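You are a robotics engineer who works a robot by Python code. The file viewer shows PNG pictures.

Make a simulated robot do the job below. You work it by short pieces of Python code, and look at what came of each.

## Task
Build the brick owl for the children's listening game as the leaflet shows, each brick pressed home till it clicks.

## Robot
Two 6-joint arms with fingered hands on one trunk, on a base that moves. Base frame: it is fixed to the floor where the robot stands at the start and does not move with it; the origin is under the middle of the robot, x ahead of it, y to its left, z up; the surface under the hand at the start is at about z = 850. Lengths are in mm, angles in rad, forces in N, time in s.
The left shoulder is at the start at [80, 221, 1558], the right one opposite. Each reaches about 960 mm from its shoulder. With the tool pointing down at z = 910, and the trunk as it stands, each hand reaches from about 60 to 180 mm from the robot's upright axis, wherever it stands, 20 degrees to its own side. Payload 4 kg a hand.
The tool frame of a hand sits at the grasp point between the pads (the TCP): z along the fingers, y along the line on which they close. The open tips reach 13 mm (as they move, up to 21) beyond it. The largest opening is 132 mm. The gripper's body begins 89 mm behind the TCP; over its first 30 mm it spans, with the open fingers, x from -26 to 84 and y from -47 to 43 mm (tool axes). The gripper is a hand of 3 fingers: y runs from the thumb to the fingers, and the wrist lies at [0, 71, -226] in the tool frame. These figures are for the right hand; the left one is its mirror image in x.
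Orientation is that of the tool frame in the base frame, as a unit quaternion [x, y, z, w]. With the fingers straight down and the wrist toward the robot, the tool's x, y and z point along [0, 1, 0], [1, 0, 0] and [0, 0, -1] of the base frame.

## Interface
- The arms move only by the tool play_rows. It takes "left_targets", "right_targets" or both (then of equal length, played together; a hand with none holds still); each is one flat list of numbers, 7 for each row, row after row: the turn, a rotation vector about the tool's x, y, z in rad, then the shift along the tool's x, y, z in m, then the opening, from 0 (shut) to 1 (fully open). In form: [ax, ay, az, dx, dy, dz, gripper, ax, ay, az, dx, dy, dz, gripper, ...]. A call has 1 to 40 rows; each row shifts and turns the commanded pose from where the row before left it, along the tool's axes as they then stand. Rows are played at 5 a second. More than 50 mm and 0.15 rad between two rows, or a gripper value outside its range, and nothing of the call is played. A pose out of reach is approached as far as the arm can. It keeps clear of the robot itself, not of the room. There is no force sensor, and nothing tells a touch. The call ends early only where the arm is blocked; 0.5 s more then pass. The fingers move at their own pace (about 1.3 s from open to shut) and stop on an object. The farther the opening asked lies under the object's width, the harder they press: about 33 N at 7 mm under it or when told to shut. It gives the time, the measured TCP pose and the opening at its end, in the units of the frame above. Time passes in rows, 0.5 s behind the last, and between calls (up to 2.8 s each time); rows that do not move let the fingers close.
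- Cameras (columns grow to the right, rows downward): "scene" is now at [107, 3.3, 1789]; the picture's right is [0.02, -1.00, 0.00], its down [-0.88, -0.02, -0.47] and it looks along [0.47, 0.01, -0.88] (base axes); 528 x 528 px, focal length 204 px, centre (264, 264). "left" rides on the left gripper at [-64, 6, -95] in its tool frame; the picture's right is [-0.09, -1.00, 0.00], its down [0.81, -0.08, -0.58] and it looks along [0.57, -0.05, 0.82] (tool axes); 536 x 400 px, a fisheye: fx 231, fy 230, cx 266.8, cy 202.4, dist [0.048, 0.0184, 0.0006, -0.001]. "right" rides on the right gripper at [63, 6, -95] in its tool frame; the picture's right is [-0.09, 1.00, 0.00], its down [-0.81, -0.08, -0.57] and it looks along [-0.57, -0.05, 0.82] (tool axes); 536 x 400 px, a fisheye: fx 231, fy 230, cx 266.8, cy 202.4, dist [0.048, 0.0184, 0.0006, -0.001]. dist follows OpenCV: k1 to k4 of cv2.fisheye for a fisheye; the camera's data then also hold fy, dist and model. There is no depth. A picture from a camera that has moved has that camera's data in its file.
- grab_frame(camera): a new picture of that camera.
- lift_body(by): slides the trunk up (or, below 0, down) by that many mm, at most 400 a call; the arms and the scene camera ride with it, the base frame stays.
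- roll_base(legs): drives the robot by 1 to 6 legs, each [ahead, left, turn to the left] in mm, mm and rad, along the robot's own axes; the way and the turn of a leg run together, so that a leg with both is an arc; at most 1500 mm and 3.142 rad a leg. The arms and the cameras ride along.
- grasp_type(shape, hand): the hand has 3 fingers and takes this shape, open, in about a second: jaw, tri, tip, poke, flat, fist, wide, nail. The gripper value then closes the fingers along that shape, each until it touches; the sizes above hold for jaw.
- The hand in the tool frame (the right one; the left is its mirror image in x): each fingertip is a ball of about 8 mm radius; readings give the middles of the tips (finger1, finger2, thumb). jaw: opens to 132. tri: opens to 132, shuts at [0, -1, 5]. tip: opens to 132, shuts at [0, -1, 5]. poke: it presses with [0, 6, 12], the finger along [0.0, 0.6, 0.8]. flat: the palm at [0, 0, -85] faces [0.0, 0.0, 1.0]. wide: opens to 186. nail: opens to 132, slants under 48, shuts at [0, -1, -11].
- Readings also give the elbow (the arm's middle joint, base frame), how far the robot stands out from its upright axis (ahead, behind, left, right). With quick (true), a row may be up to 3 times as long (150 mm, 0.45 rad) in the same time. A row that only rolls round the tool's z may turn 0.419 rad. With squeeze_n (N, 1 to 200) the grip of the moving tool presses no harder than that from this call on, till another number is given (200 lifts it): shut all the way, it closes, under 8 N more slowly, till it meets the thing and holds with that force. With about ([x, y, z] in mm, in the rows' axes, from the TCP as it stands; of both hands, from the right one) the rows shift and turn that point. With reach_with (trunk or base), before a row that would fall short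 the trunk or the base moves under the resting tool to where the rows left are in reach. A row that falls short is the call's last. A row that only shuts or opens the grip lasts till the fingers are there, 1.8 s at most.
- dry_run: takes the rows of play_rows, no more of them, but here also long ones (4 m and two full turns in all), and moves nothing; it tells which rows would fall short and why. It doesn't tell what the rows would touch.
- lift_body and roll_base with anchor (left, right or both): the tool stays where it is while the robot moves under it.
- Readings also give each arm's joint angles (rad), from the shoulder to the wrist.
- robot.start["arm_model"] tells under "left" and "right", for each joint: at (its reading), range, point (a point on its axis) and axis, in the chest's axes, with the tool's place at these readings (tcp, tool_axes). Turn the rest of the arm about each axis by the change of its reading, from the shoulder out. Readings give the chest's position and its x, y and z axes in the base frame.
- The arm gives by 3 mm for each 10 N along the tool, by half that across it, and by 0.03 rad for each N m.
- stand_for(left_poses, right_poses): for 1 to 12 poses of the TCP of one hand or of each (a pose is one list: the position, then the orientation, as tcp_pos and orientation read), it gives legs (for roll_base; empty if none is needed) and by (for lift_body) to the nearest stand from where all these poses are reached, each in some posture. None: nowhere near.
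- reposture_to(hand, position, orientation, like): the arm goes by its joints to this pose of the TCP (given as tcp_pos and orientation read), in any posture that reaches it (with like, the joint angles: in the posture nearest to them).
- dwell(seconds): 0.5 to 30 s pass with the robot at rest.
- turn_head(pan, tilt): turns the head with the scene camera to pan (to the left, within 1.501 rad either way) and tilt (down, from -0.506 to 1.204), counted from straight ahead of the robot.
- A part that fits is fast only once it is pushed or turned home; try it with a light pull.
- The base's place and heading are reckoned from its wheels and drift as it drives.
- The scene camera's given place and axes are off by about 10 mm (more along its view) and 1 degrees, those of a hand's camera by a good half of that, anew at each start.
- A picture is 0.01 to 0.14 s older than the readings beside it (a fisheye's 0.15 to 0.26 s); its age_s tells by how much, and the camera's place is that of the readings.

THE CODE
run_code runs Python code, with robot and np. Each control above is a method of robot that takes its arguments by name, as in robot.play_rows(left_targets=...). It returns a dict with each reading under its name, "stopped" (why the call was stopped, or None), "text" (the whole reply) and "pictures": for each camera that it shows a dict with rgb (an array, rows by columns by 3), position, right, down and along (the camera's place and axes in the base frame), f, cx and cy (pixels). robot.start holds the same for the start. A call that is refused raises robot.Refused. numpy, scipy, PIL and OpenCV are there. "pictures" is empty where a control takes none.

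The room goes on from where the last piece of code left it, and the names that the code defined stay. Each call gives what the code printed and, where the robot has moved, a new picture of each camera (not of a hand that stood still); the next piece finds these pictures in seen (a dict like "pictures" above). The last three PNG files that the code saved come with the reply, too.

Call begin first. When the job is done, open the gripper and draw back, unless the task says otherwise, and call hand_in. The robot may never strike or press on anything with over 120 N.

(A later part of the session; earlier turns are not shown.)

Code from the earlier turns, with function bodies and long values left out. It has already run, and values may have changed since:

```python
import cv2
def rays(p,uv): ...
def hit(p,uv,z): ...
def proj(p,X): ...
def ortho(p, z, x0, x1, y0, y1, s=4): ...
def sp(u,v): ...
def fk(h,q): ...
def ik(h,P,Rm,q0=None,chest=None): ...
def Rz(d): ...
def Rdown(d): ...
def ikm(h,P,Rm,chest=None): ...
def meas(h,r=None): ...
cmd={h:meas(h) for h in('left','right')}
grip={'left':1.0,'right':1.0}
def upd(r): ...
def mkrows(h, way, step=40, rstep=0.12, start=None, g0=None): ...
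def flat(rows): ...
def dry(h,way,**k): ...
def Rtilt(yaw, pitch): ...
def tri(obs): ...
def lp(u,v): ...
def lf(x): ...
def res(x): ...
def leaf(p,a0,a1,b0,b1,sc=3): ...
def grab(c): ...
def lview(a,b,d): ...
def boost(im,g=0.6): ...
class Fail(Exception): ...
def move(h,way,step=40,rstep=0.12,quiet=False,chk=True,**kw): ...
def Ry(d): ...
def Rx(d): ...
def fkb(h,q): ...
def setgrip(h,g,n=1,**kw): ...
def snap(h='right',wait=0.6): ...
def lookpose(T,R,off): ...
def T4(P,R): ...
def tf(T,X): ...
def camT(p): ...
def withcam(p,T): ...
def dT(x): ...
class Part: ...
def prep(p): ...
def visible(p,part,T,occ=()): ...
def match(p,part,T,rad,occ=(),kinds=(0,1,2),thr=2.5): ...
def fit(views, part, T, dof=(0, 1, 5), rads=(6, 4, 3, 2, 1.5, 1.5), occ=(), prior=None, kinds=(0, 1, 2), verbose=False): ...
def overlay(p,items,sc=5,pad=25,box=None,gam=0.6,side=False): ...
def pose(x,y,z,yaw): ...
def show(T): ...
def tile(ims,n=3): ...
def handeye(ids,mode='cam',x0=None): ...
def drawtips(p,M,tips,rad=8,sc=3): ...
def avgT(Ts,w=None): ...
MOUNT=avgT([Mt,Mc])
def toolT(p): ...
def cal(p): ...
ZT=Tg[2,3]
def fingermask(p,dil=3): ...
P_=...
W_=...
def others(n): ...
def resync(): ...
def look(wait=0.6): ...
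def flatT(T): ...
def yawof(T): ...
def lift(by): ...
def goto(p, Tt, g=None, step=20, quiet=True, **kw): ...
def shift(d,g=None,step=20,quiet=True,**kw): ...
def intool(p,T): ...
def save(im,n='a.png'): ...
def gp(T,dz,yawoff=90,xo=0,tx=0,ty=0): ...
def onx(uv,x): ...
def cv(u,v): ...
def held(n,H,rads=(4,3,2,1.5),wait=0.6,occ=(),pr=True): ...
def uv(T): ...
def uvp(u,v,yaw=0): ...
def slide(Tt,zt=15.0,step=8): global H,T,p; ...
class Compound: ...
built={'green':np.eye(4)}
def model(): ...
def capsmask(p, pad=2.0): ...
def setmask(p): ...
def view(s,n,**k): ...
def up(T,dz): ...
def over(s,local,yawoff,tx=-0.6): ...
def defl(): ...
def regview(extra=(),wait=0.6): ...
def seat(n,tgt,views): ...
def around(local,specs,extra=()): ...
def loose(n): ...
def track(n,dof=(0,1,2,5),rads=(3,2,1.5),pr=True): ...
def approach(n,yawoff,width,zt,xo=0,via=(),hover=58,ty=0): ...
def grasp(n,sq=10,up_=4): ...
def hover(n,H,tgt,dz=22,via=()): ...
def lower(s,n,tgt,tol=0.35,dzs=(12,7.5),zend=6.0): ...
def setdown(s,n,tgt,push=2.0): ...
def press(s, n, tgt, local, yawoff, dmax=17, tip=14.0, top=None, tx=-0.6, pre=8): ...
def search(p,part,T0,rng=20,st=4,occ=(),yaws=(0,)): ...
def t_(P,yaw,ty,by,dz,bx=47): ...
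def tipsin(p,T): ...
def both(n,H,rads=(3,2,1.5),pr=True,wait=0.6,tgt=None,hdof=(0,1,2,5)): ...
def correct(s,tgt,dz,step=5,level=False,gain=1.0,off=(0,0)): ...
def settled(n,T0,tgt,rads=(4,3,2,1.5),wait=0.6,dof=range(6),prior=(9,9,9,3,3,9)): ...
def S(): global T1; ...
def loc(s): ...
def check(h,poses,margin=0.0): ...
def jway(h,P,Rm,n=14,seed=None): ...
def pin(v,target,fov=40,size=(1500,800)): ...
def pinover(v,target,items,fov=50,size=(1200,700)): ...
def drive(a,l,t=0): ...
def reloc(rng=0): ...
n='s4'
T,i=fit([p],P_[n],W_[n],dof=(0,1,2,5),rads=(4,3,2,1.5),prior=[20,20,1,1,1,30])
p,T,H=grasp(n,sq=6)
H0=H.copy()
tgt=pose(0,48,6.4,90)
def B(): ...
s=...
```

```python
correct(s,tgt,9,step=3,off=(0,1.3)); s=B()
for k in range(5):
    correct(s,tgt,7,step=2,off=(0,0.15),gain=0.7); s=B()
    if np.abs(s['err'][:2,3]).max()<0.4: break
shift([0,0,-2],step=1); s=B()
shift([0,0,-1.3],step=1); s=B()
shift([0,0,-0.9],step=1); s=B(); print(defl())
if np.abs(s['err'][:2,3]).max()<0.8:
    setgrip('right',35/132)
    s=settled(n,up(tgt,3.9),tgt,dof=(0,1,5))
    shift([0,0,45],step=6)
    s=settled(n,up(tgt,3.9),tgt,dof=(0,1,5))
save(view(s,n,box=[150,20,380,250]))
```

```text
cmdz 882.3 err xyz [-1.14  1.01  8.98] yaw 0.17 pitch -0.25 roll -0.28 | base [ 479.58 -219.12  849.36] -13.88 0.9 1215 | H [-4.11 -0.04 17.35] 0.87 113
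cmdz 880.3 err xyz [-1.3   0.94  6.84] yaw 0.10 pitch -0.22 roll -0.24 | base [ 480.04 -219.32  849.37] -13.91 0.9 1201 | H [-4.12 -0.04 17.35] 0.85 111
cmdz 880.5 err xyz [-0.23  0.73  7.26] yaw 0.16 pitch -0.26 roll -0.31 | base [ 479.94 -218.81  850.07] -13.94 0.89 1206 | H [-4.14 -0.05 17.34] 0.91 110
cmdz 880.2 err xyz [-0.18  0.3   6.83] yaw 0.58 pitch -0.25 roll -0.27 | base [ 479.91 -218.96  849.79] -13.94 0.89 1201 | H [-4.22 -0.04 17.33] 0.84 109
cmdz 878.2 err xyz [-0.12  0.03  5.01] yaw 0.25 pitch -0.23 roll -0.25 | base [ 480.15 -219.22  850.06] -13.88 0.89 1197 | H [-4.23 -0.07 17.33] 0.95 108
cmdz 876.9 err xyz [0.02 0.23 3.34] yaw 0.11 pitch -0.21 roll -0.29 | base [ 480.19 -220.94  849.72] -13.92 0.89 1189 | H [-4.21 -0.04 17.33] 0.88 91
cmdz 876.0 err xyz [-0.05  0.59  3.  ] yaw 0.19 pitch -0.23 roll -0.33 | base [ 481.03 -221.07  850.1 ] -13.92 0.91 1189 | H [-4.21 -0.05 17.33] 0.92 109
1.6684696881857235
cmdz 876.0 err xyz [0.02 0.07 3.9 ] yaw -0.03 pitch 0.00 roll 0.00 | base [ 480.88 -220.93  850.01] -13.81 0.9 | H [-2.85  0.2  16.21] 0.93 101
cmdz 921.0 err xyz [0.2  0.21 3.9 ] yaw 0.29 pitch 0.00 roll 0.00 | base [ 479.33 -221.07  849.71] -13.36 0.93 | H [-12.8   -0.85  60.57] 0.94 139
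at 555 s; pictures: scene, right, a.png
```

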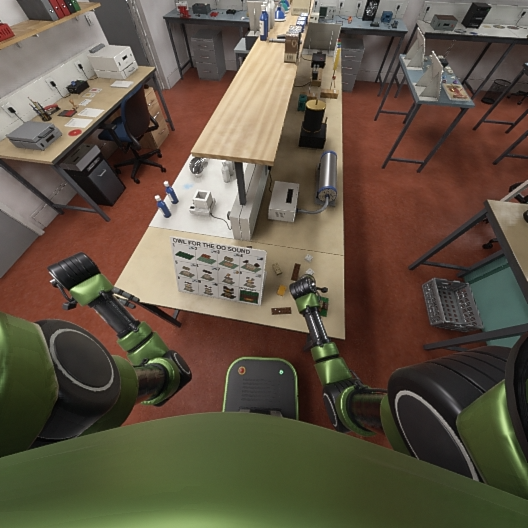

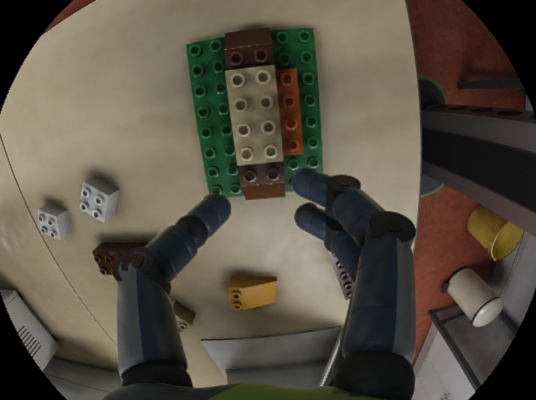

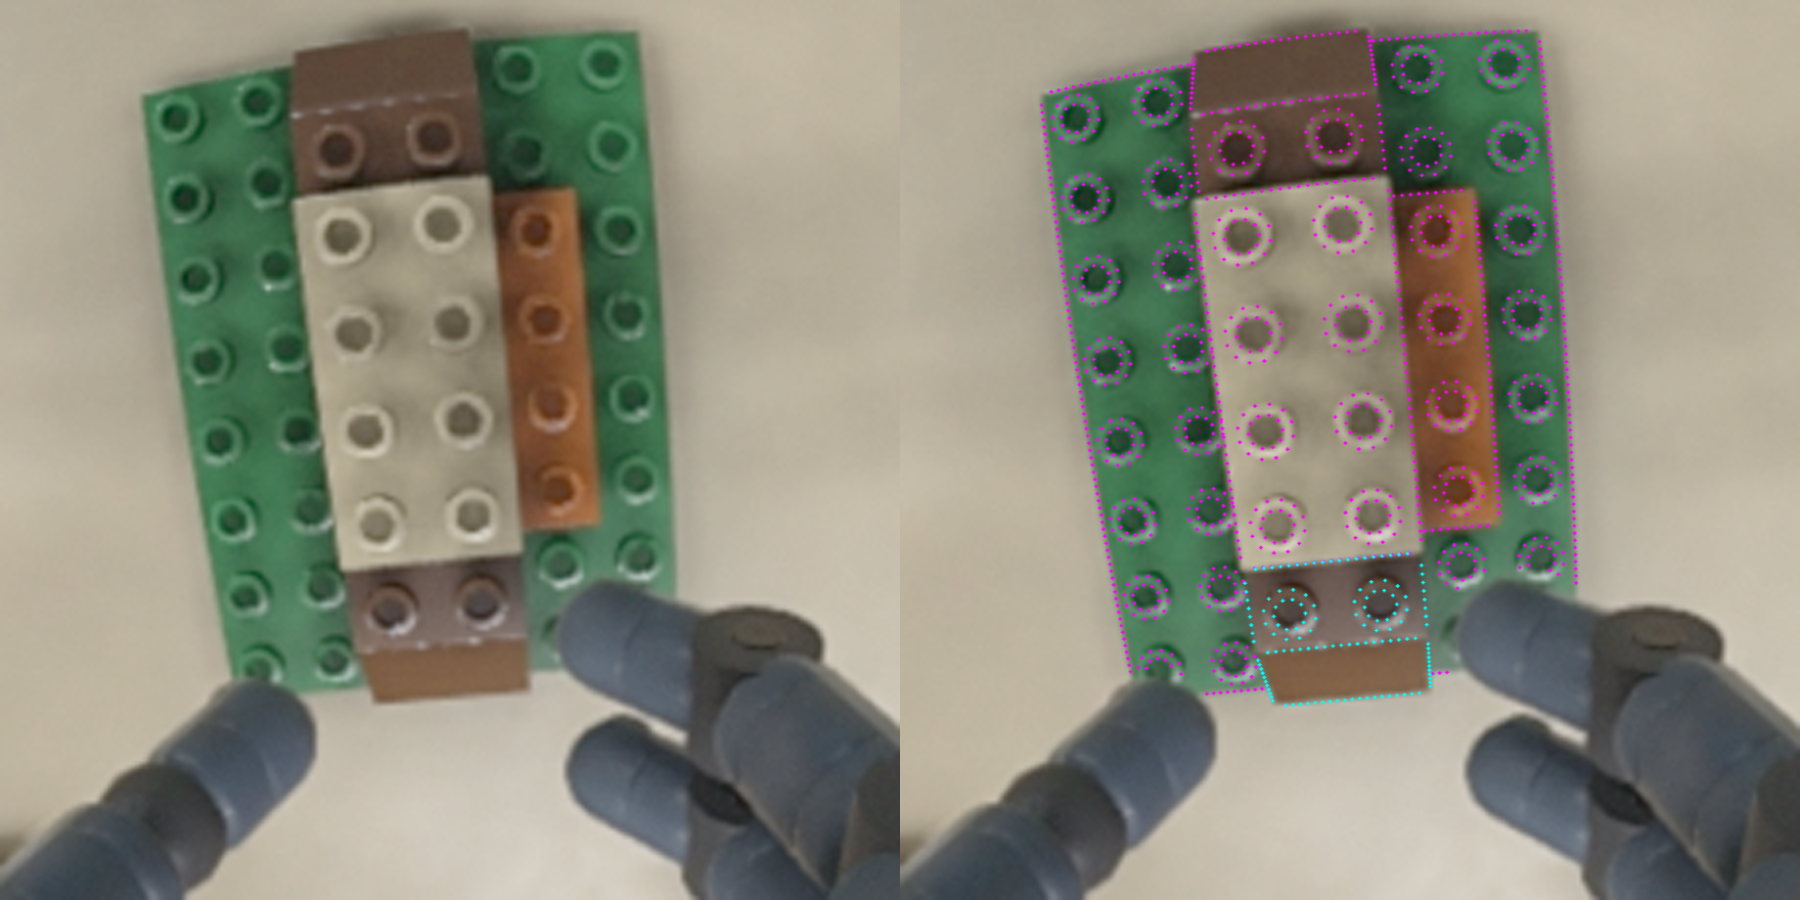

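```python
built.pop('s1'); TG={'s1':pose(0,-48,6.4,-90),'s4':pose(0,48,6.4,90)}
cur={'s1':up(TG['s1'],0.55)@dT([0,0,0,0,-2,0]),'s4':up(TG['s4'],3.9)}
def multi(names):
    v=regview([(P_[k],cur[k]) for k in names]); out=''
    if v['inl']<0.62: save(overlay(v,[(model(),np.eye(4))],sc=4)); raise Fail('poor base fit')
    for k in names:
        T0=up(TG[k],cur[k][2,3]-TG[k][2,3])
        T,i=fit([v],P_[k],T0,dof=(2,3,4),rads=(2.5,1.5,1.5),occ=[(model(),np.eye(4))],prior=[9,9,9,3,3,9]); cur[k]=T
        a=P_[k].a; z=tf(T,[[-a,0,0],[a,0,0]])[:,2]-TG[k][2,3]
        out+=' | %s back %.2f front %.2f (%.2f)'%(k,z[0],z[1],i['inl'])
    v['L']=camT(v)@np.linalg.inv(MOUNT)
    print('defl %.1f'%defl(),'tcp',v['L'][:3,3],'w',v['w'],'base',W_['green'][:2,3],v['inl'],out)
    return v
def gol(v,local,yawoff,tx=-0.6,ty=0,step=4,g=None):
    # move by the difference in the plate's frame
    Rg=W_['green'][:3,:3]; P,R=cmd['right']; Rt=Rdown(yawoff)@Rx(tx)@Ry(ty)
    dy=yawof(T4([0,0,0],Rt@v['L'][:3,:3].T))
    Rn=Rg@Rt@v['p_toolR'].T@R if 'p_toolR' in v else Rg@Rt@v['tool'][:3,:3].T@R
    move('right',[(P+Rg@(np.array(local,float)-v['L'][:3,3]),Rn,g)],step=step,quiet=True)
Tb=W_['green']; y0=yawof(Tb)
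move('right',[(tf(Tb,[0,20,85]),Rdown(y0+150)),(tf(Tb,[0,1,70]),Rdown(y0+90)@Rx(-.6),101/132)],quiet=True,squeeze_n=200)
v=multi(['s1','s4']); gol(v,[0,1.5,43],90,step=8)
v=multi(['s1','s4']); gol(v,[0,1.5,36],90,step=3)
v=multi(['s1','s4']); print(v['tips'])
def vw(v,names,**k): return overlay(v,[(model(),np.eye(4))]+[(P_[j],cur[j]) for j in names],**{**dict(sc=4,pad=25),**k})
ims=[vw(v,['s1','s4'])]
for k in range(4):
    shift([0,0,-2.5],step=1.25); v=multi(['s1','s4'])
ims.append(vw(v,['s1','s4'])); save(tile(ims,1))
```

```text
defl -0.9 tcp [-0.62 -1.12 70.04] w 102.6 base [ 480.24 -219.89] 0.83  | s1 back 0.28 front 1.23 (0.98) | s4 back 3.93 front 3.75 (0.95)
defl 0.0 tcp [-0.13  2.2  43.45] w 102.6 base [ 480.14 -219.98] 0.88  | s1 back 0.31 front 1.43 (0.93) | s4 back 3.92 front 3.64 (0.85)
defl -0.7 tcp [-0.21  1.32 35.11] w 102.6 base [ 480.5 -220.3] 0.86  | s1 back 0.18 front 1.16 (0.95) | s4 back 4.25 front 3.90 (0.80)
[[ 11.7  58.4   5.4]
 [-12.3  58.6   5.1]
 [  0.3 -59.9   3.7]]
defl 0.7 tcp [ 0.57  1.84 33.04] w 101.1 base [ 480.15 -220.17] 0.86  | s1 back 0.12 front 1.11 (0.92) | s4 back 4.21 front 3.98 (0.84)
defl 1.6 tcp [ 0.61  1.52 32.17] w 100.1 base [ 480.19 -219.28] 0.88  | s1 back 0.06 front 1.08 (0.95) | s4 back 4.31 front 4.04 (0.84)
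defl 3.7 tcp [ 0.74  1.96 31.69] w 102.4 base [ 480.79 -219.86] 0.85  | s1 back 0.19 front 1.20 (0.95) | s4 back 4.14 front 3.74 (0.81)
defl 6.0 tcp [ 0.6   1.74 30.97] w 102.2 base [ 480.53 -219.52] 0.87  | s1 back 0.24 front 1.23 (0.97) | s4 back 3.88 front 3.35 (0.86)
at 568 s; pictures: scene, right, a.png
```

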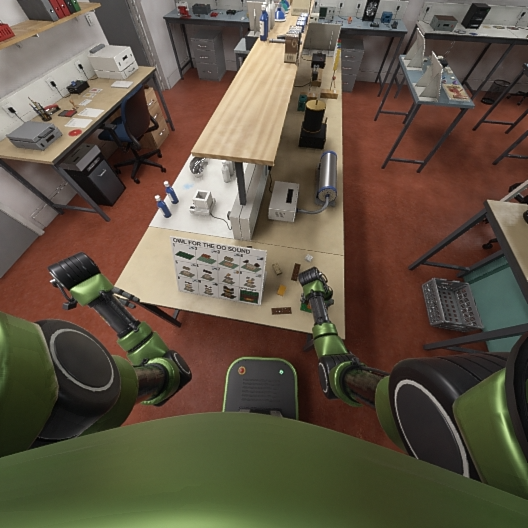

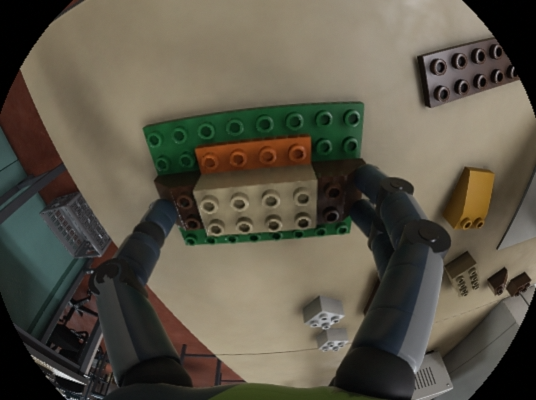

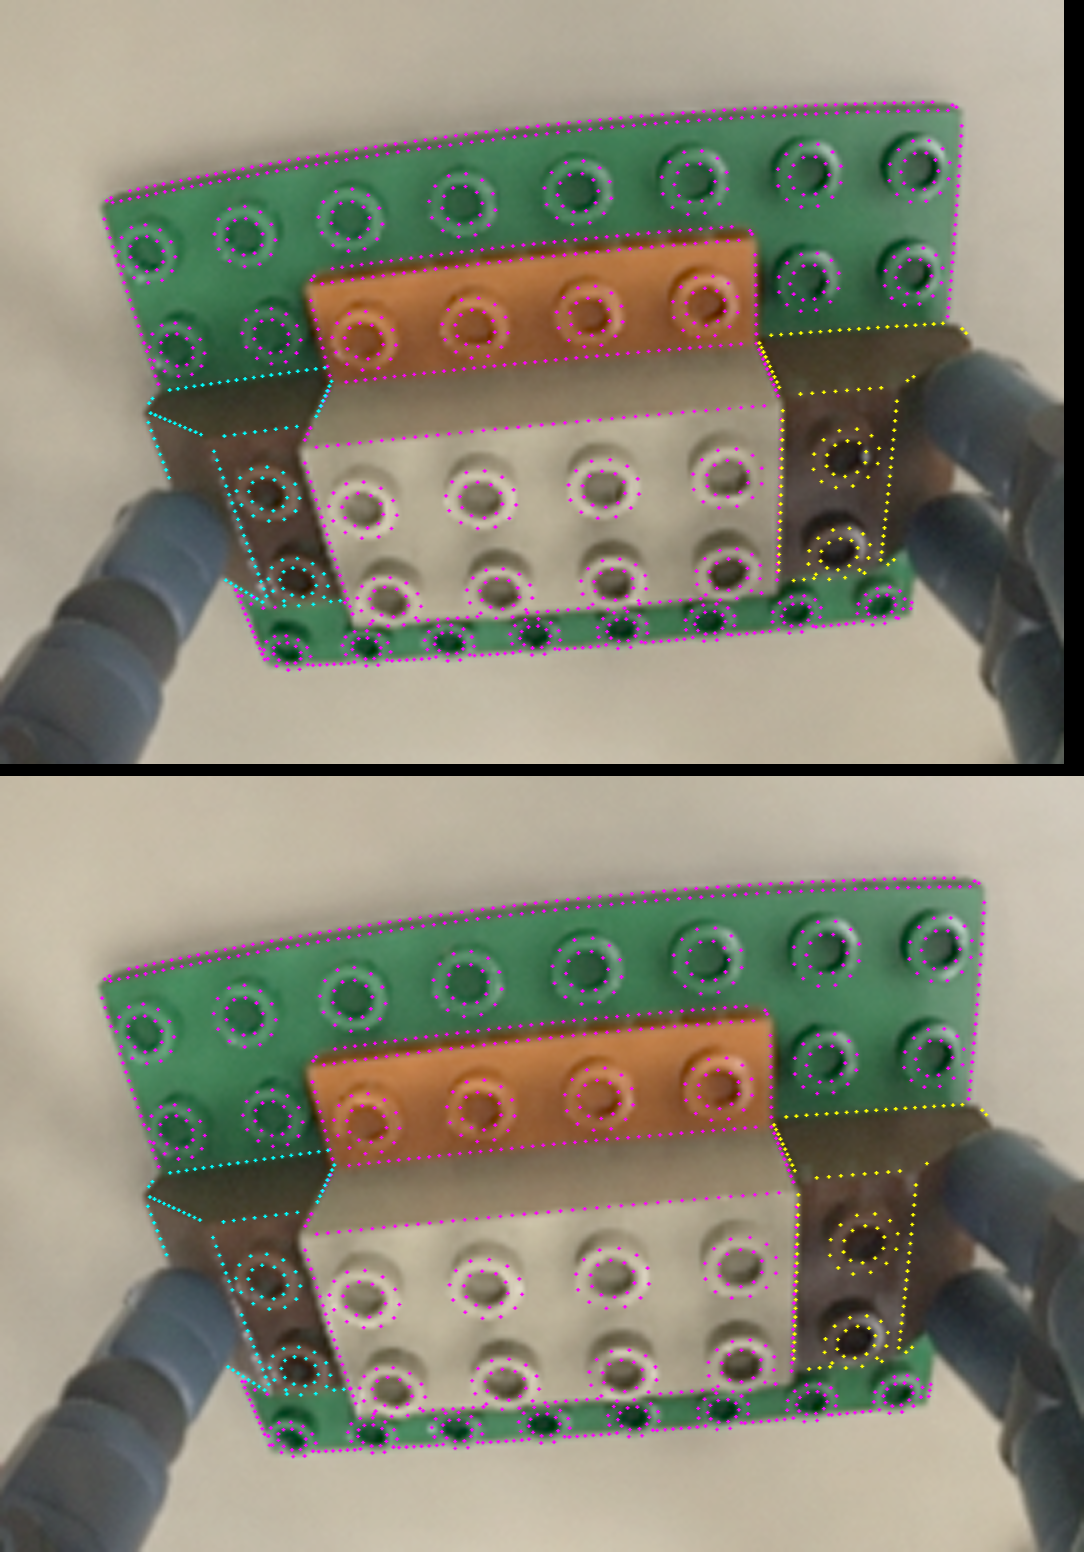

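```python
for k in range(9):
    shift([0,0,-2.5],step=1.25); v=multi(['s1','s4'])
    if defl()>19.5 or v['w']>108 or max(cur[j][2,3]-6.4 for j in cur)<0.3: break
print(v['tips']); save(vw(v,['s1','s4'],side=True,sc=3))
```

```text
defl 7.8 tcp [ 0.74  2.08 30.47] w 100.9 base [ 480.58 -220.37] 0.87  | s1 back 0.39 front 1.06 (0.91) | s4 back 3.90 front 3.15 (0.83)
defl 8.8 tcp [ 0.82  2.49 29.45] w 102.3 base [ 480.37 -219.39] 0.87  | s1 back 0.07 front 0.60 (0.89) | s4 back 3.42 front 3.61 (0.70)
defl 11.0 tcp [ 0.84  2.02 29.1 ] w 100.6 base [ 480.35 -219.4 ] 0.86  | s1 back 0.13 front 0.63 (0.87) | s4 back 3.33 front 3.38 (0.61)
defl 13.6 tcp [ 0.94  1.8  28.85] w 102.4 base [ 479.8  -220.47] 0.87  | s1 back 0.20 front 0.71 (0.94) | s4 back 0.37 front 0.60 (0.84)
defl 15.7 tcp [ 1.03  1.56 28.51] w 100.4 base [ 479.89 -220.28] 0.88  | s1 back 0.24 front 0.74 (0.86) | s4 back 0.54 front 0.86 (0.91)
defl 18.1 tcp [ 1.01  1.6  28.4 ] w 101.0 base [ 479.89 -220.25] 0.87  | s1 back 0.19 front 0.67 (0.88) | s4 back 0.52 front 0.89 (0.89)
defl 19.9 tcp [ 1.02  1.85 27.91] w 100.6 base [ 480.38 -219.63] 0.86  | s1 back 0.18 front 0.81 (0.89) | s4 back 0.41 front 0.59 (0.82)
[[ 12.3  58.9   4.8]
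 [-12.1  58.5   5.1]
 [ -0.2 -60.1   3.2]]
at 578 s; pictures: scene, right, left, a.png
```

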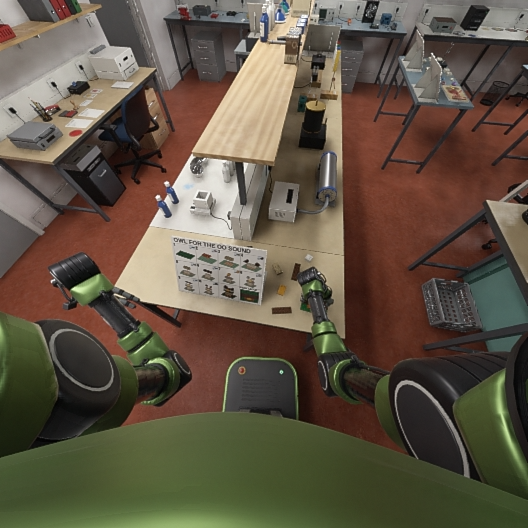

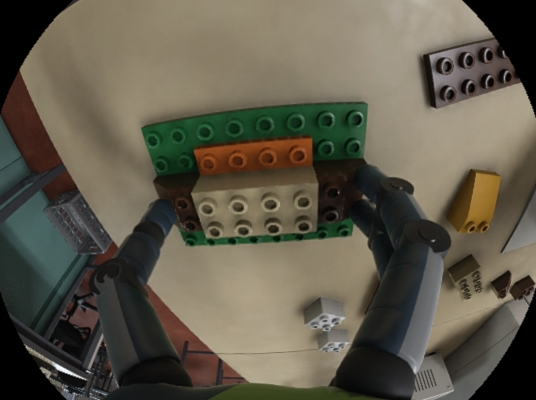

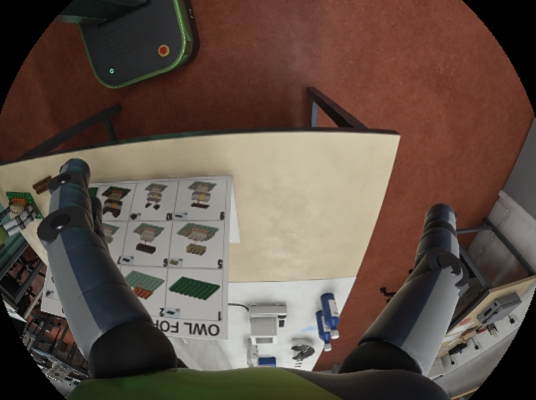

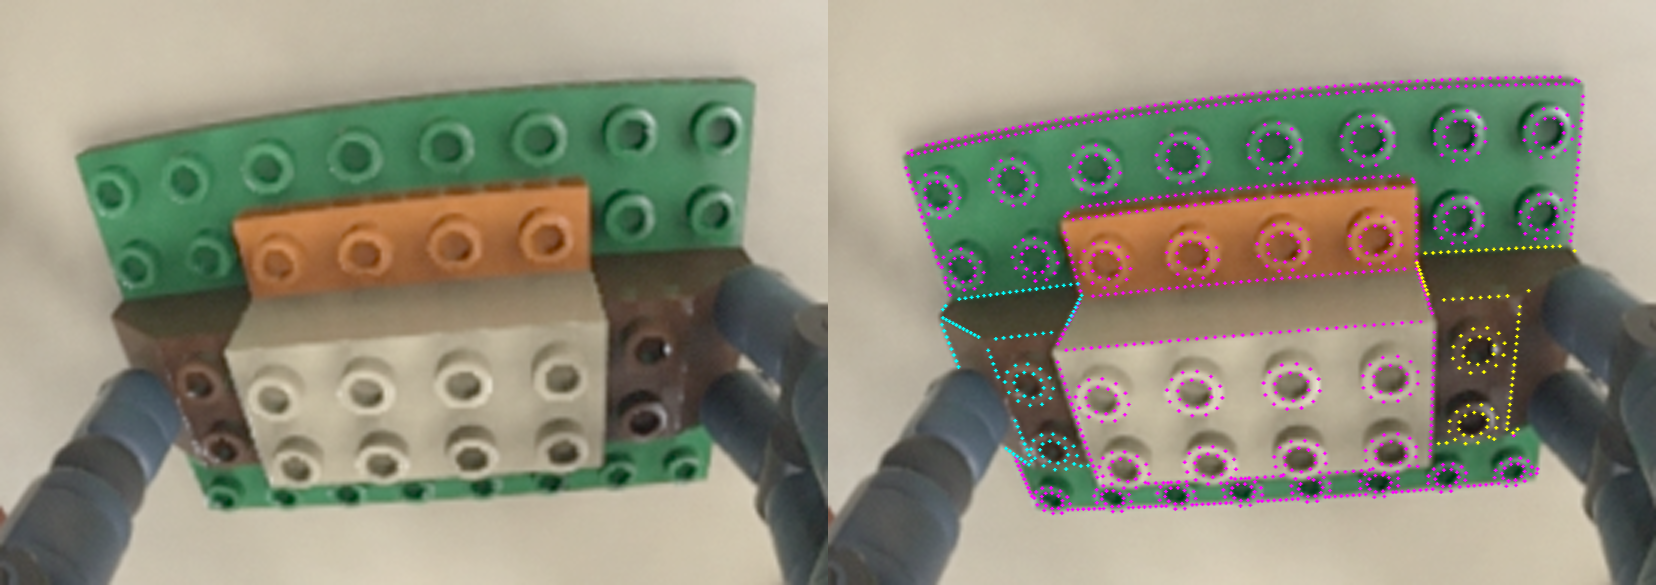

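```python
shift([0,0,defl()+8],step=3); shift([0,0,35],step=10)
upd(robot.grasp_type(shape='wide',hand='right')); grip['right']=1.0
Tb=W_['green']; y0=yawof(Tb)
def side(local,yo,ty=-54,via=True):
    Tb=W_['green']; R=Rdown(yawof(Tb)+yo)@Ry(ty)
    move('right',[(tf(Tb,local),R)],step=15,rstep=0.07,quiet=True)
    v=regview([(P_[k],cur[k]) for k in cur]); print(v['inl'],v['position'],v['q']); return v
side([0,0,80],90,-30)
v1=side([5,0,46],90)
v2=side([10,30,46],62)
v3=side([10,-30,46],120)
its=[(model(),np.eye(4)),(Compound([(P_[k],TG[k]) for k in cur]),np.eye(4))]
for k in cur: seat(k,TG[k],[v1,v2,v3])
save(pinover(v1,[-16,0,15],its,fov=70,size=(1600,560)))
save(np.hstack([pinover(v2,[-8,48,15],its,fov=40,size=(850,600)),pinover(v3,[-8,-48,15],its,fov=40,size=(850,600))]),'b.png')
```

```text
0.86 [-112.82    8.14  131.27] [-0.246, -0.274, 0.0, 1.721, -0.852, -1.443, -0.785]
0.66 [-118.6    10.64   46.98] [-0.393, -0.312, 0.0, 1.447, -1.192, -1.255, -0.096]
0.73 [-95.18  97.83  47.87] [-0.555, -0.017, 0.0, 1.18, -0.932, -1.785, 0.166]
0.74 [-102.41  -83.51   47.83] [0.26, -0.417, 0.0, 1.518, -1.527, -0.22, -0.367]
s1 z by view [(0.12, 0.72), (0.13, 0.8), (0.28, 0.65)] corners [([16.0, -64.0], 0.51), ([-16.0, -64.0], 0.41), ([-16.0, -32.0], 0.06), ([16.0, -32.0], 0.16)] 0.72 free [ 0.07 -0.16  0.31]
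s4 z by view [(-0.03, 0.62), (0.49, 0.56), (0.1, 0.73)] corners [([-16.0, 64.0], 0.71), ([16.0, 64.0], 0.46), ([16.0, 32.0], -0.33), ([-16.0, 32.0], -0.08)] 0.66 free [0.28 0.14 0.2 ]
at 595 s; pictures: scene, right, left, a.png, b.png
```

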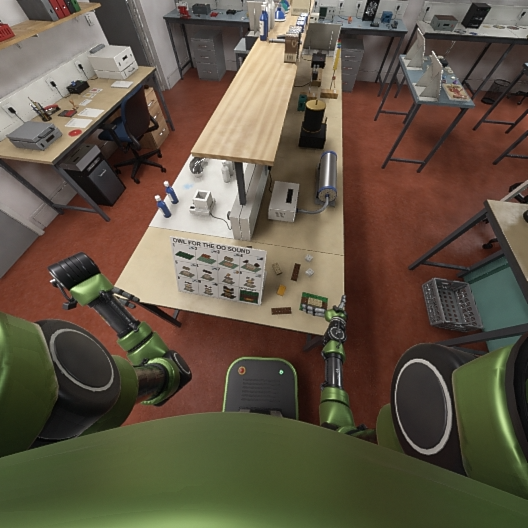

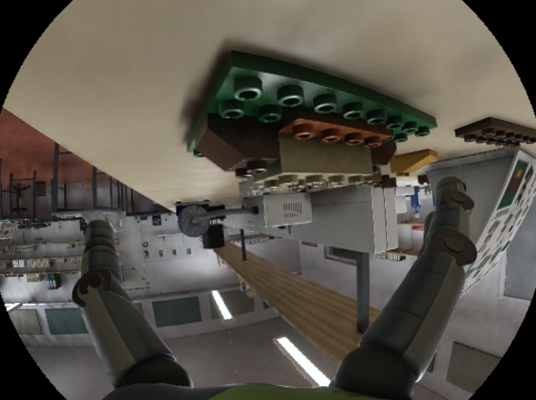

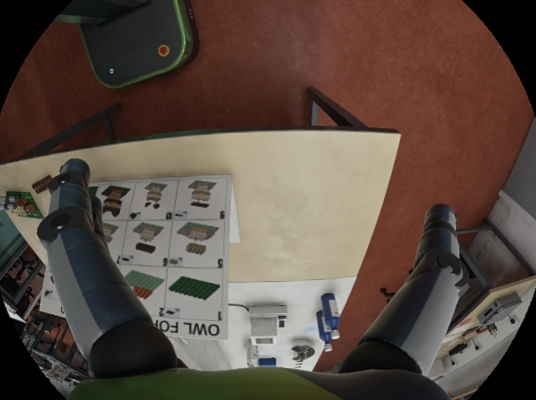

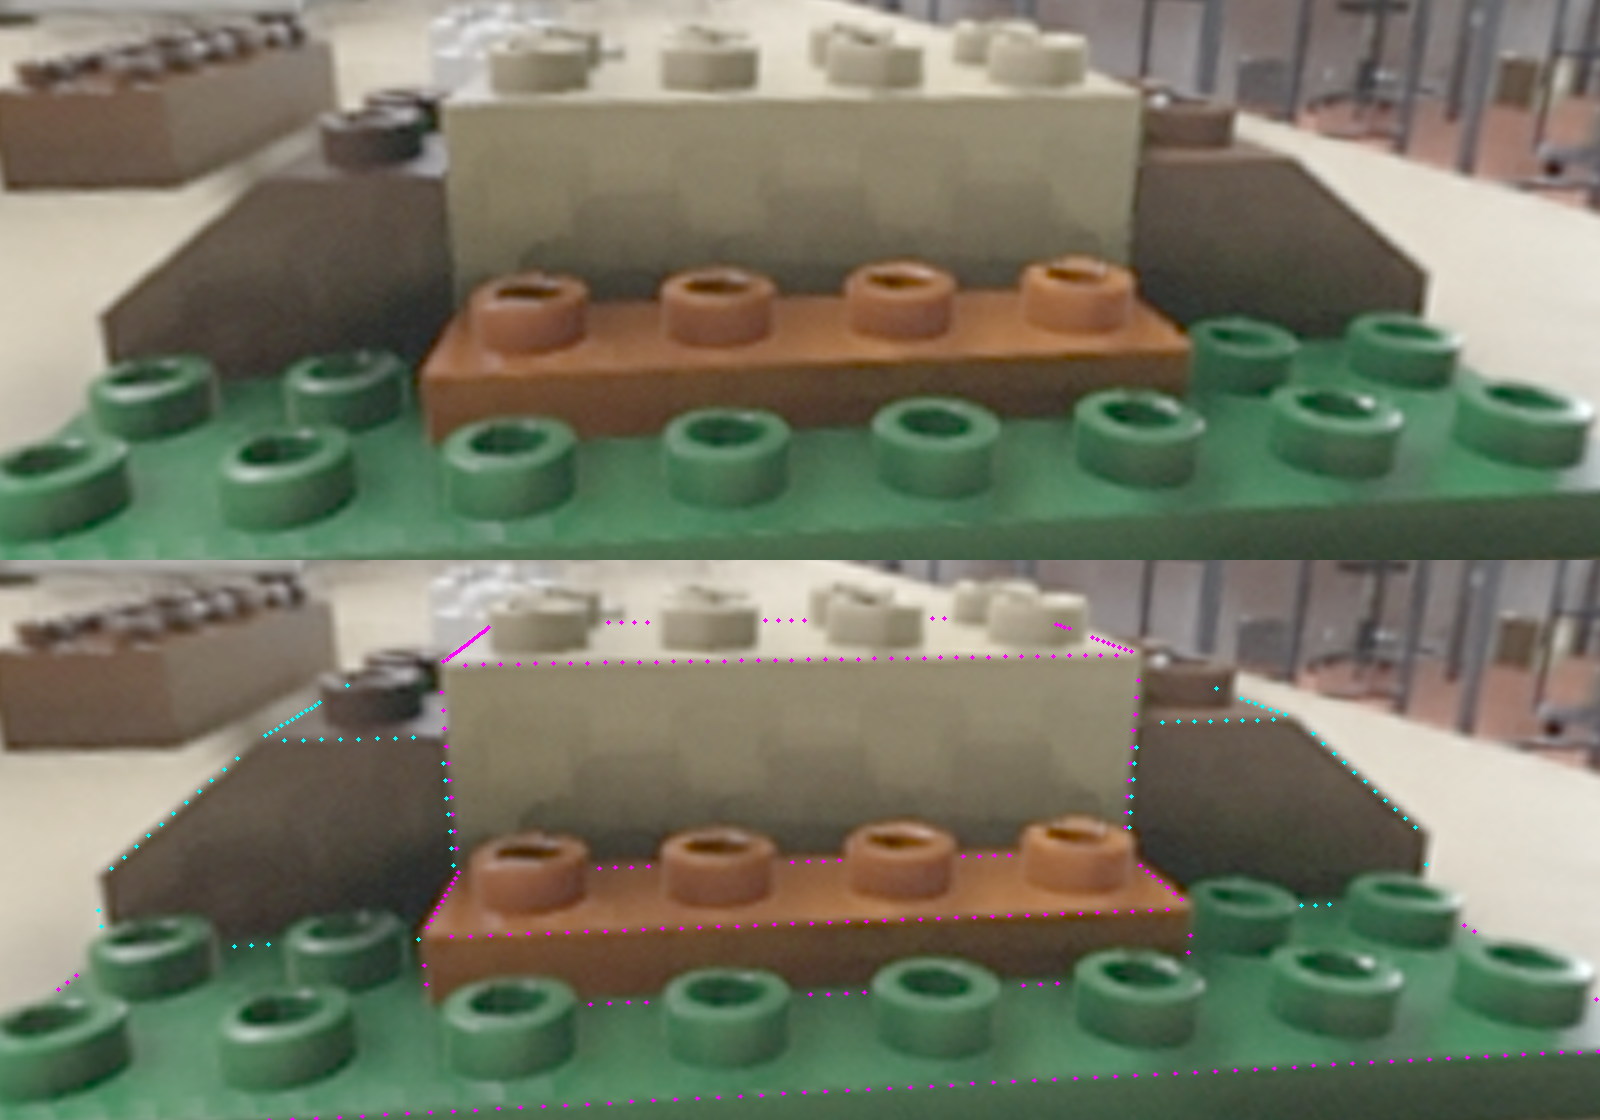

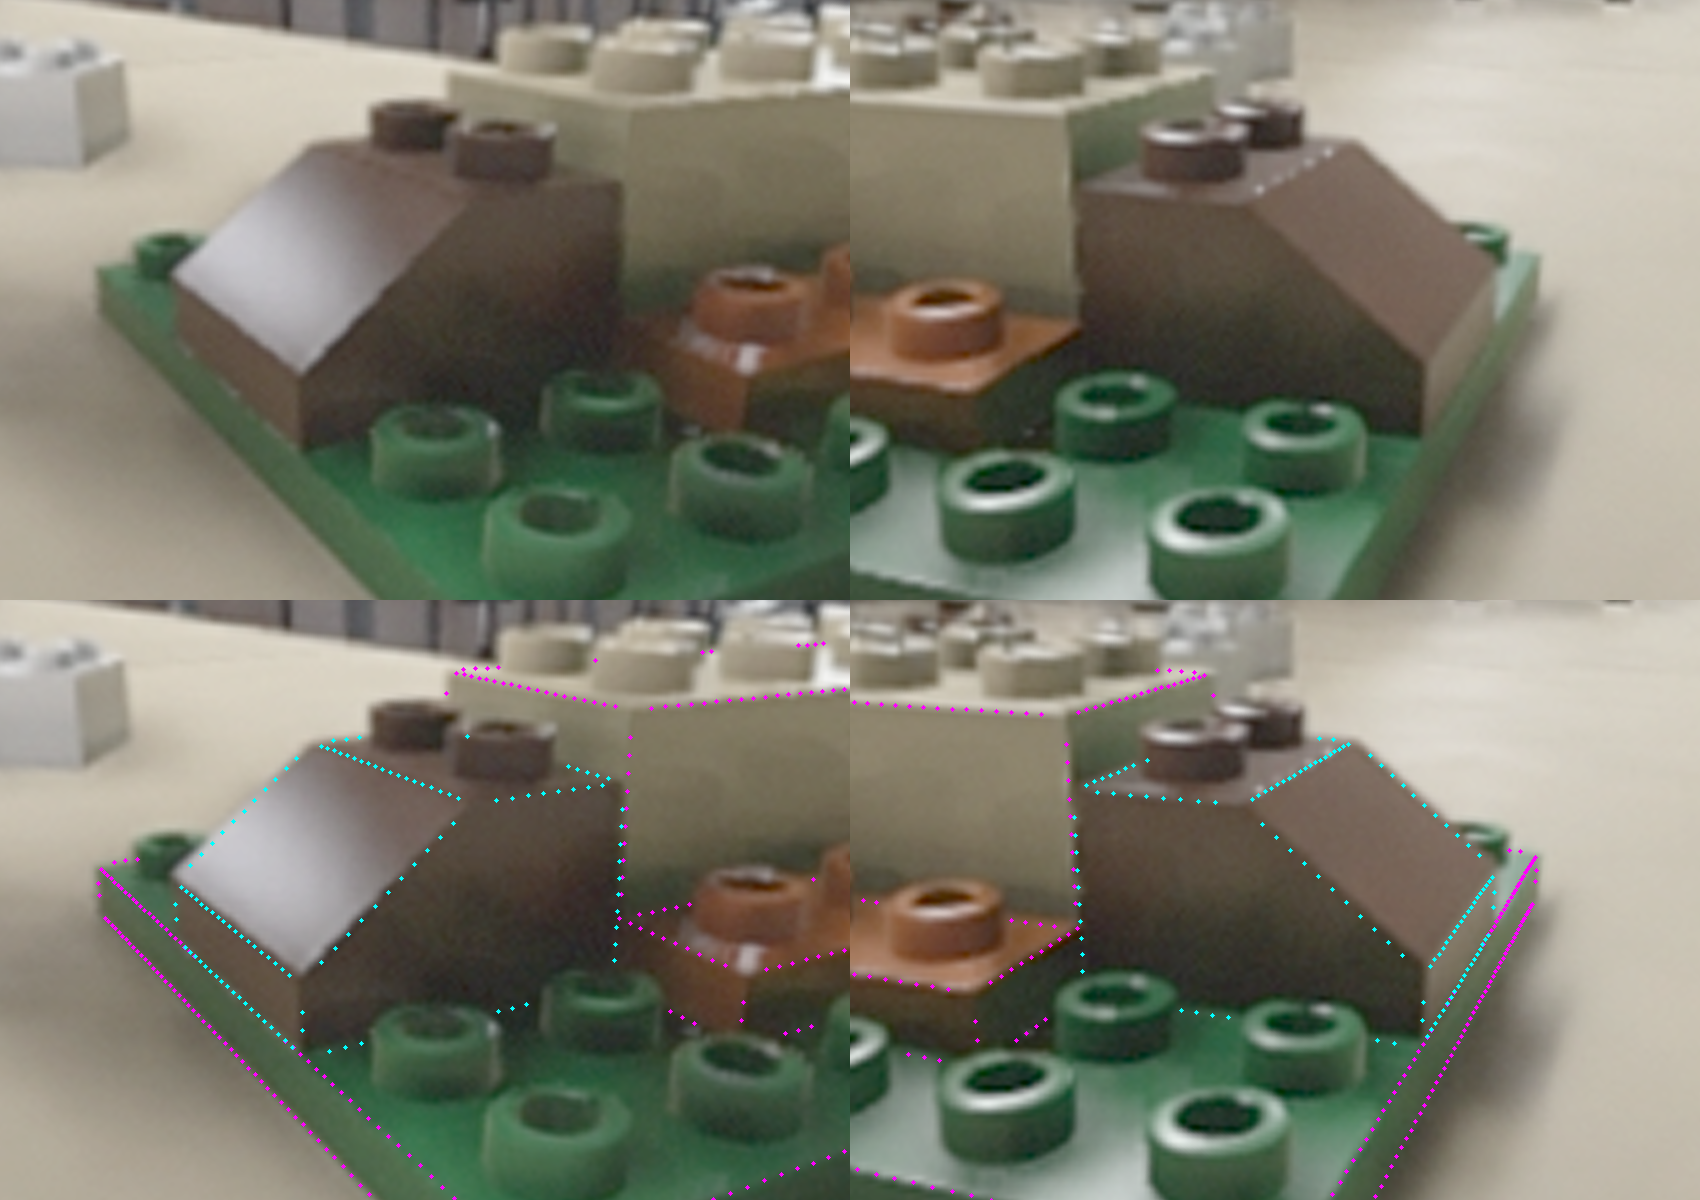

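```python
for k in('s1','s4'): built[k]=TG[k]
cur={}
Tb=W_['green']; y0=yawof(Tb)
move('right',[(tf(Tb,[0,0,95]),Rdown(y0+95)@Ry(-45)),(tf(Tb,[0,30,120]),Rdown(y0+120))],step=20,rstep=0.08)
upd(robot.grasp_type(shape='jaw',hand='right')); grip['right']=1.0; upd(robot.dwell(seconds=0.5))
drive(0,-235)
move('right',[([490,-250,980],Rdown(150))],quiet=True)
p=reloc(4)
move('right',[([600,-230,1060],Rdown(185)@Ry(-20))],quiet=True); pa=look()
move('right',[([660,-200,1060],Rdown(190)@Ry(-20))],quiet=True)
lift(-60)
move('right',[([740,-170,1000],Rdown(190)@Ry(-20))],quiet=True); pb=look()
save(np.hstack([cv2.resize(boost(q['rgb'])[::-1,::-1],None,fx=1.68,fy=1.68,interpolation=cv2.INTER_CUBIC) for q in(pa,pb)]))
```

```text
right t 598.8 pos [ 488.1 -189.   970.5] err [-0.09 -1.33  0.77] rot err(deg) [ 0.13 -0.1   0.03] w 183.6
None [45.5, -199.8, -0.012]
green xyz [ 480.97 -212.77  848.69] yaw -13.28 pitch 0.00 roll 0.00 0.77
chest [47.0, -199.2, 1518.9]
at 614 s; pictures: scene, right, left, a.png
```

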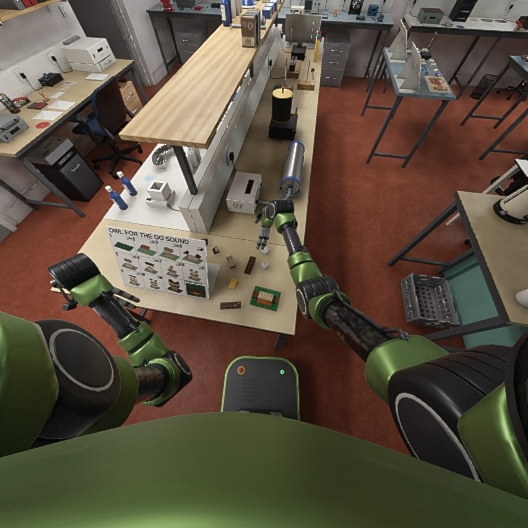

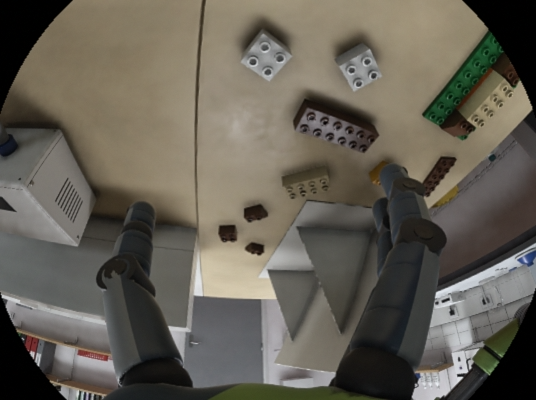

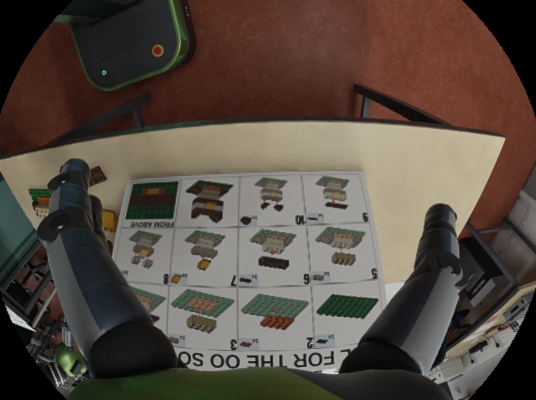

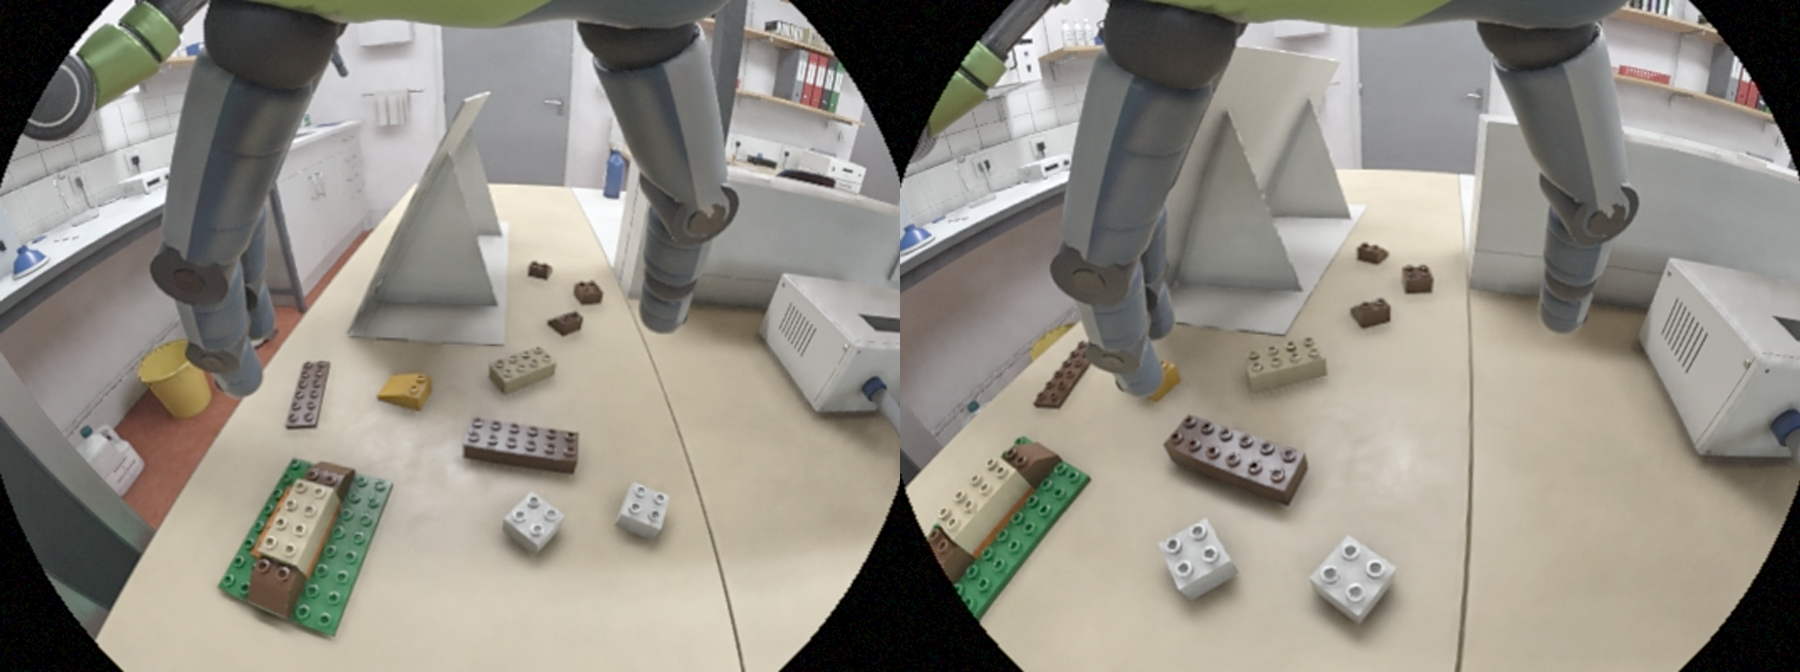

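```python
import inspect
for k,v in W_.items(): print(k, np.round(v[:3,3],1), round(yawof(v),1))
print(P_.keys())
```

```text
orange [ 338.  -323.1  850. ] -53.1
tanA [ 603.2 -273.1  850.1] -35.1
tanB [665.  -31.8 849.4] 24.9
bar [ 648.1 -132.4  849.5] -14.8
bplate [439.  -54.1 849.4] 95.0
beak [541.9 -55.3 849.4] 158.6
w1 [ 647.  -206.2  849.6] 42.9
w2 [ 734.3 -206.8  850.3] 56.1
s1 [ 738.8 -139.1  850. ] -85.5
s2 [732.8  55.7 849.4] 116.8
s3 [785.5 120.5 849.4] -80.9
s4 [422.6 105.  851.3] -9.2
green [ 481.  -212.8  849.7] -13.3
dict_keys(['orange', 'tanA', 'tanB', 'bar', 'bplate', 'beak', 'w1', 'w2', 's1', 's2', 's3', 's4', 'green'])
at 614 s; pictures: none, as the robot has not moved
```

```python
p=look()
r=robot.grab_frame(camera='scene'); sc=r['pictures']['scene']
save(cv2.resize(p['rgb'],None,fx=3,fy=3,interpolation=cv2.INTER_CUBIC),'a.png')
save(cv2.resize(sc['rgb'],None,fx=3,fy=3,interpolation=cv2.INTER_CUBIC),'b.png')
save(cv2.resize(pa['rgb'],None,fx=3,fy=3,interpolation=cv2.INTER_CUBIC),'c.png')
print(r['text'])
```

```text
taken
at 615 s; pictures: scene, a.png, b.png, c.png
```

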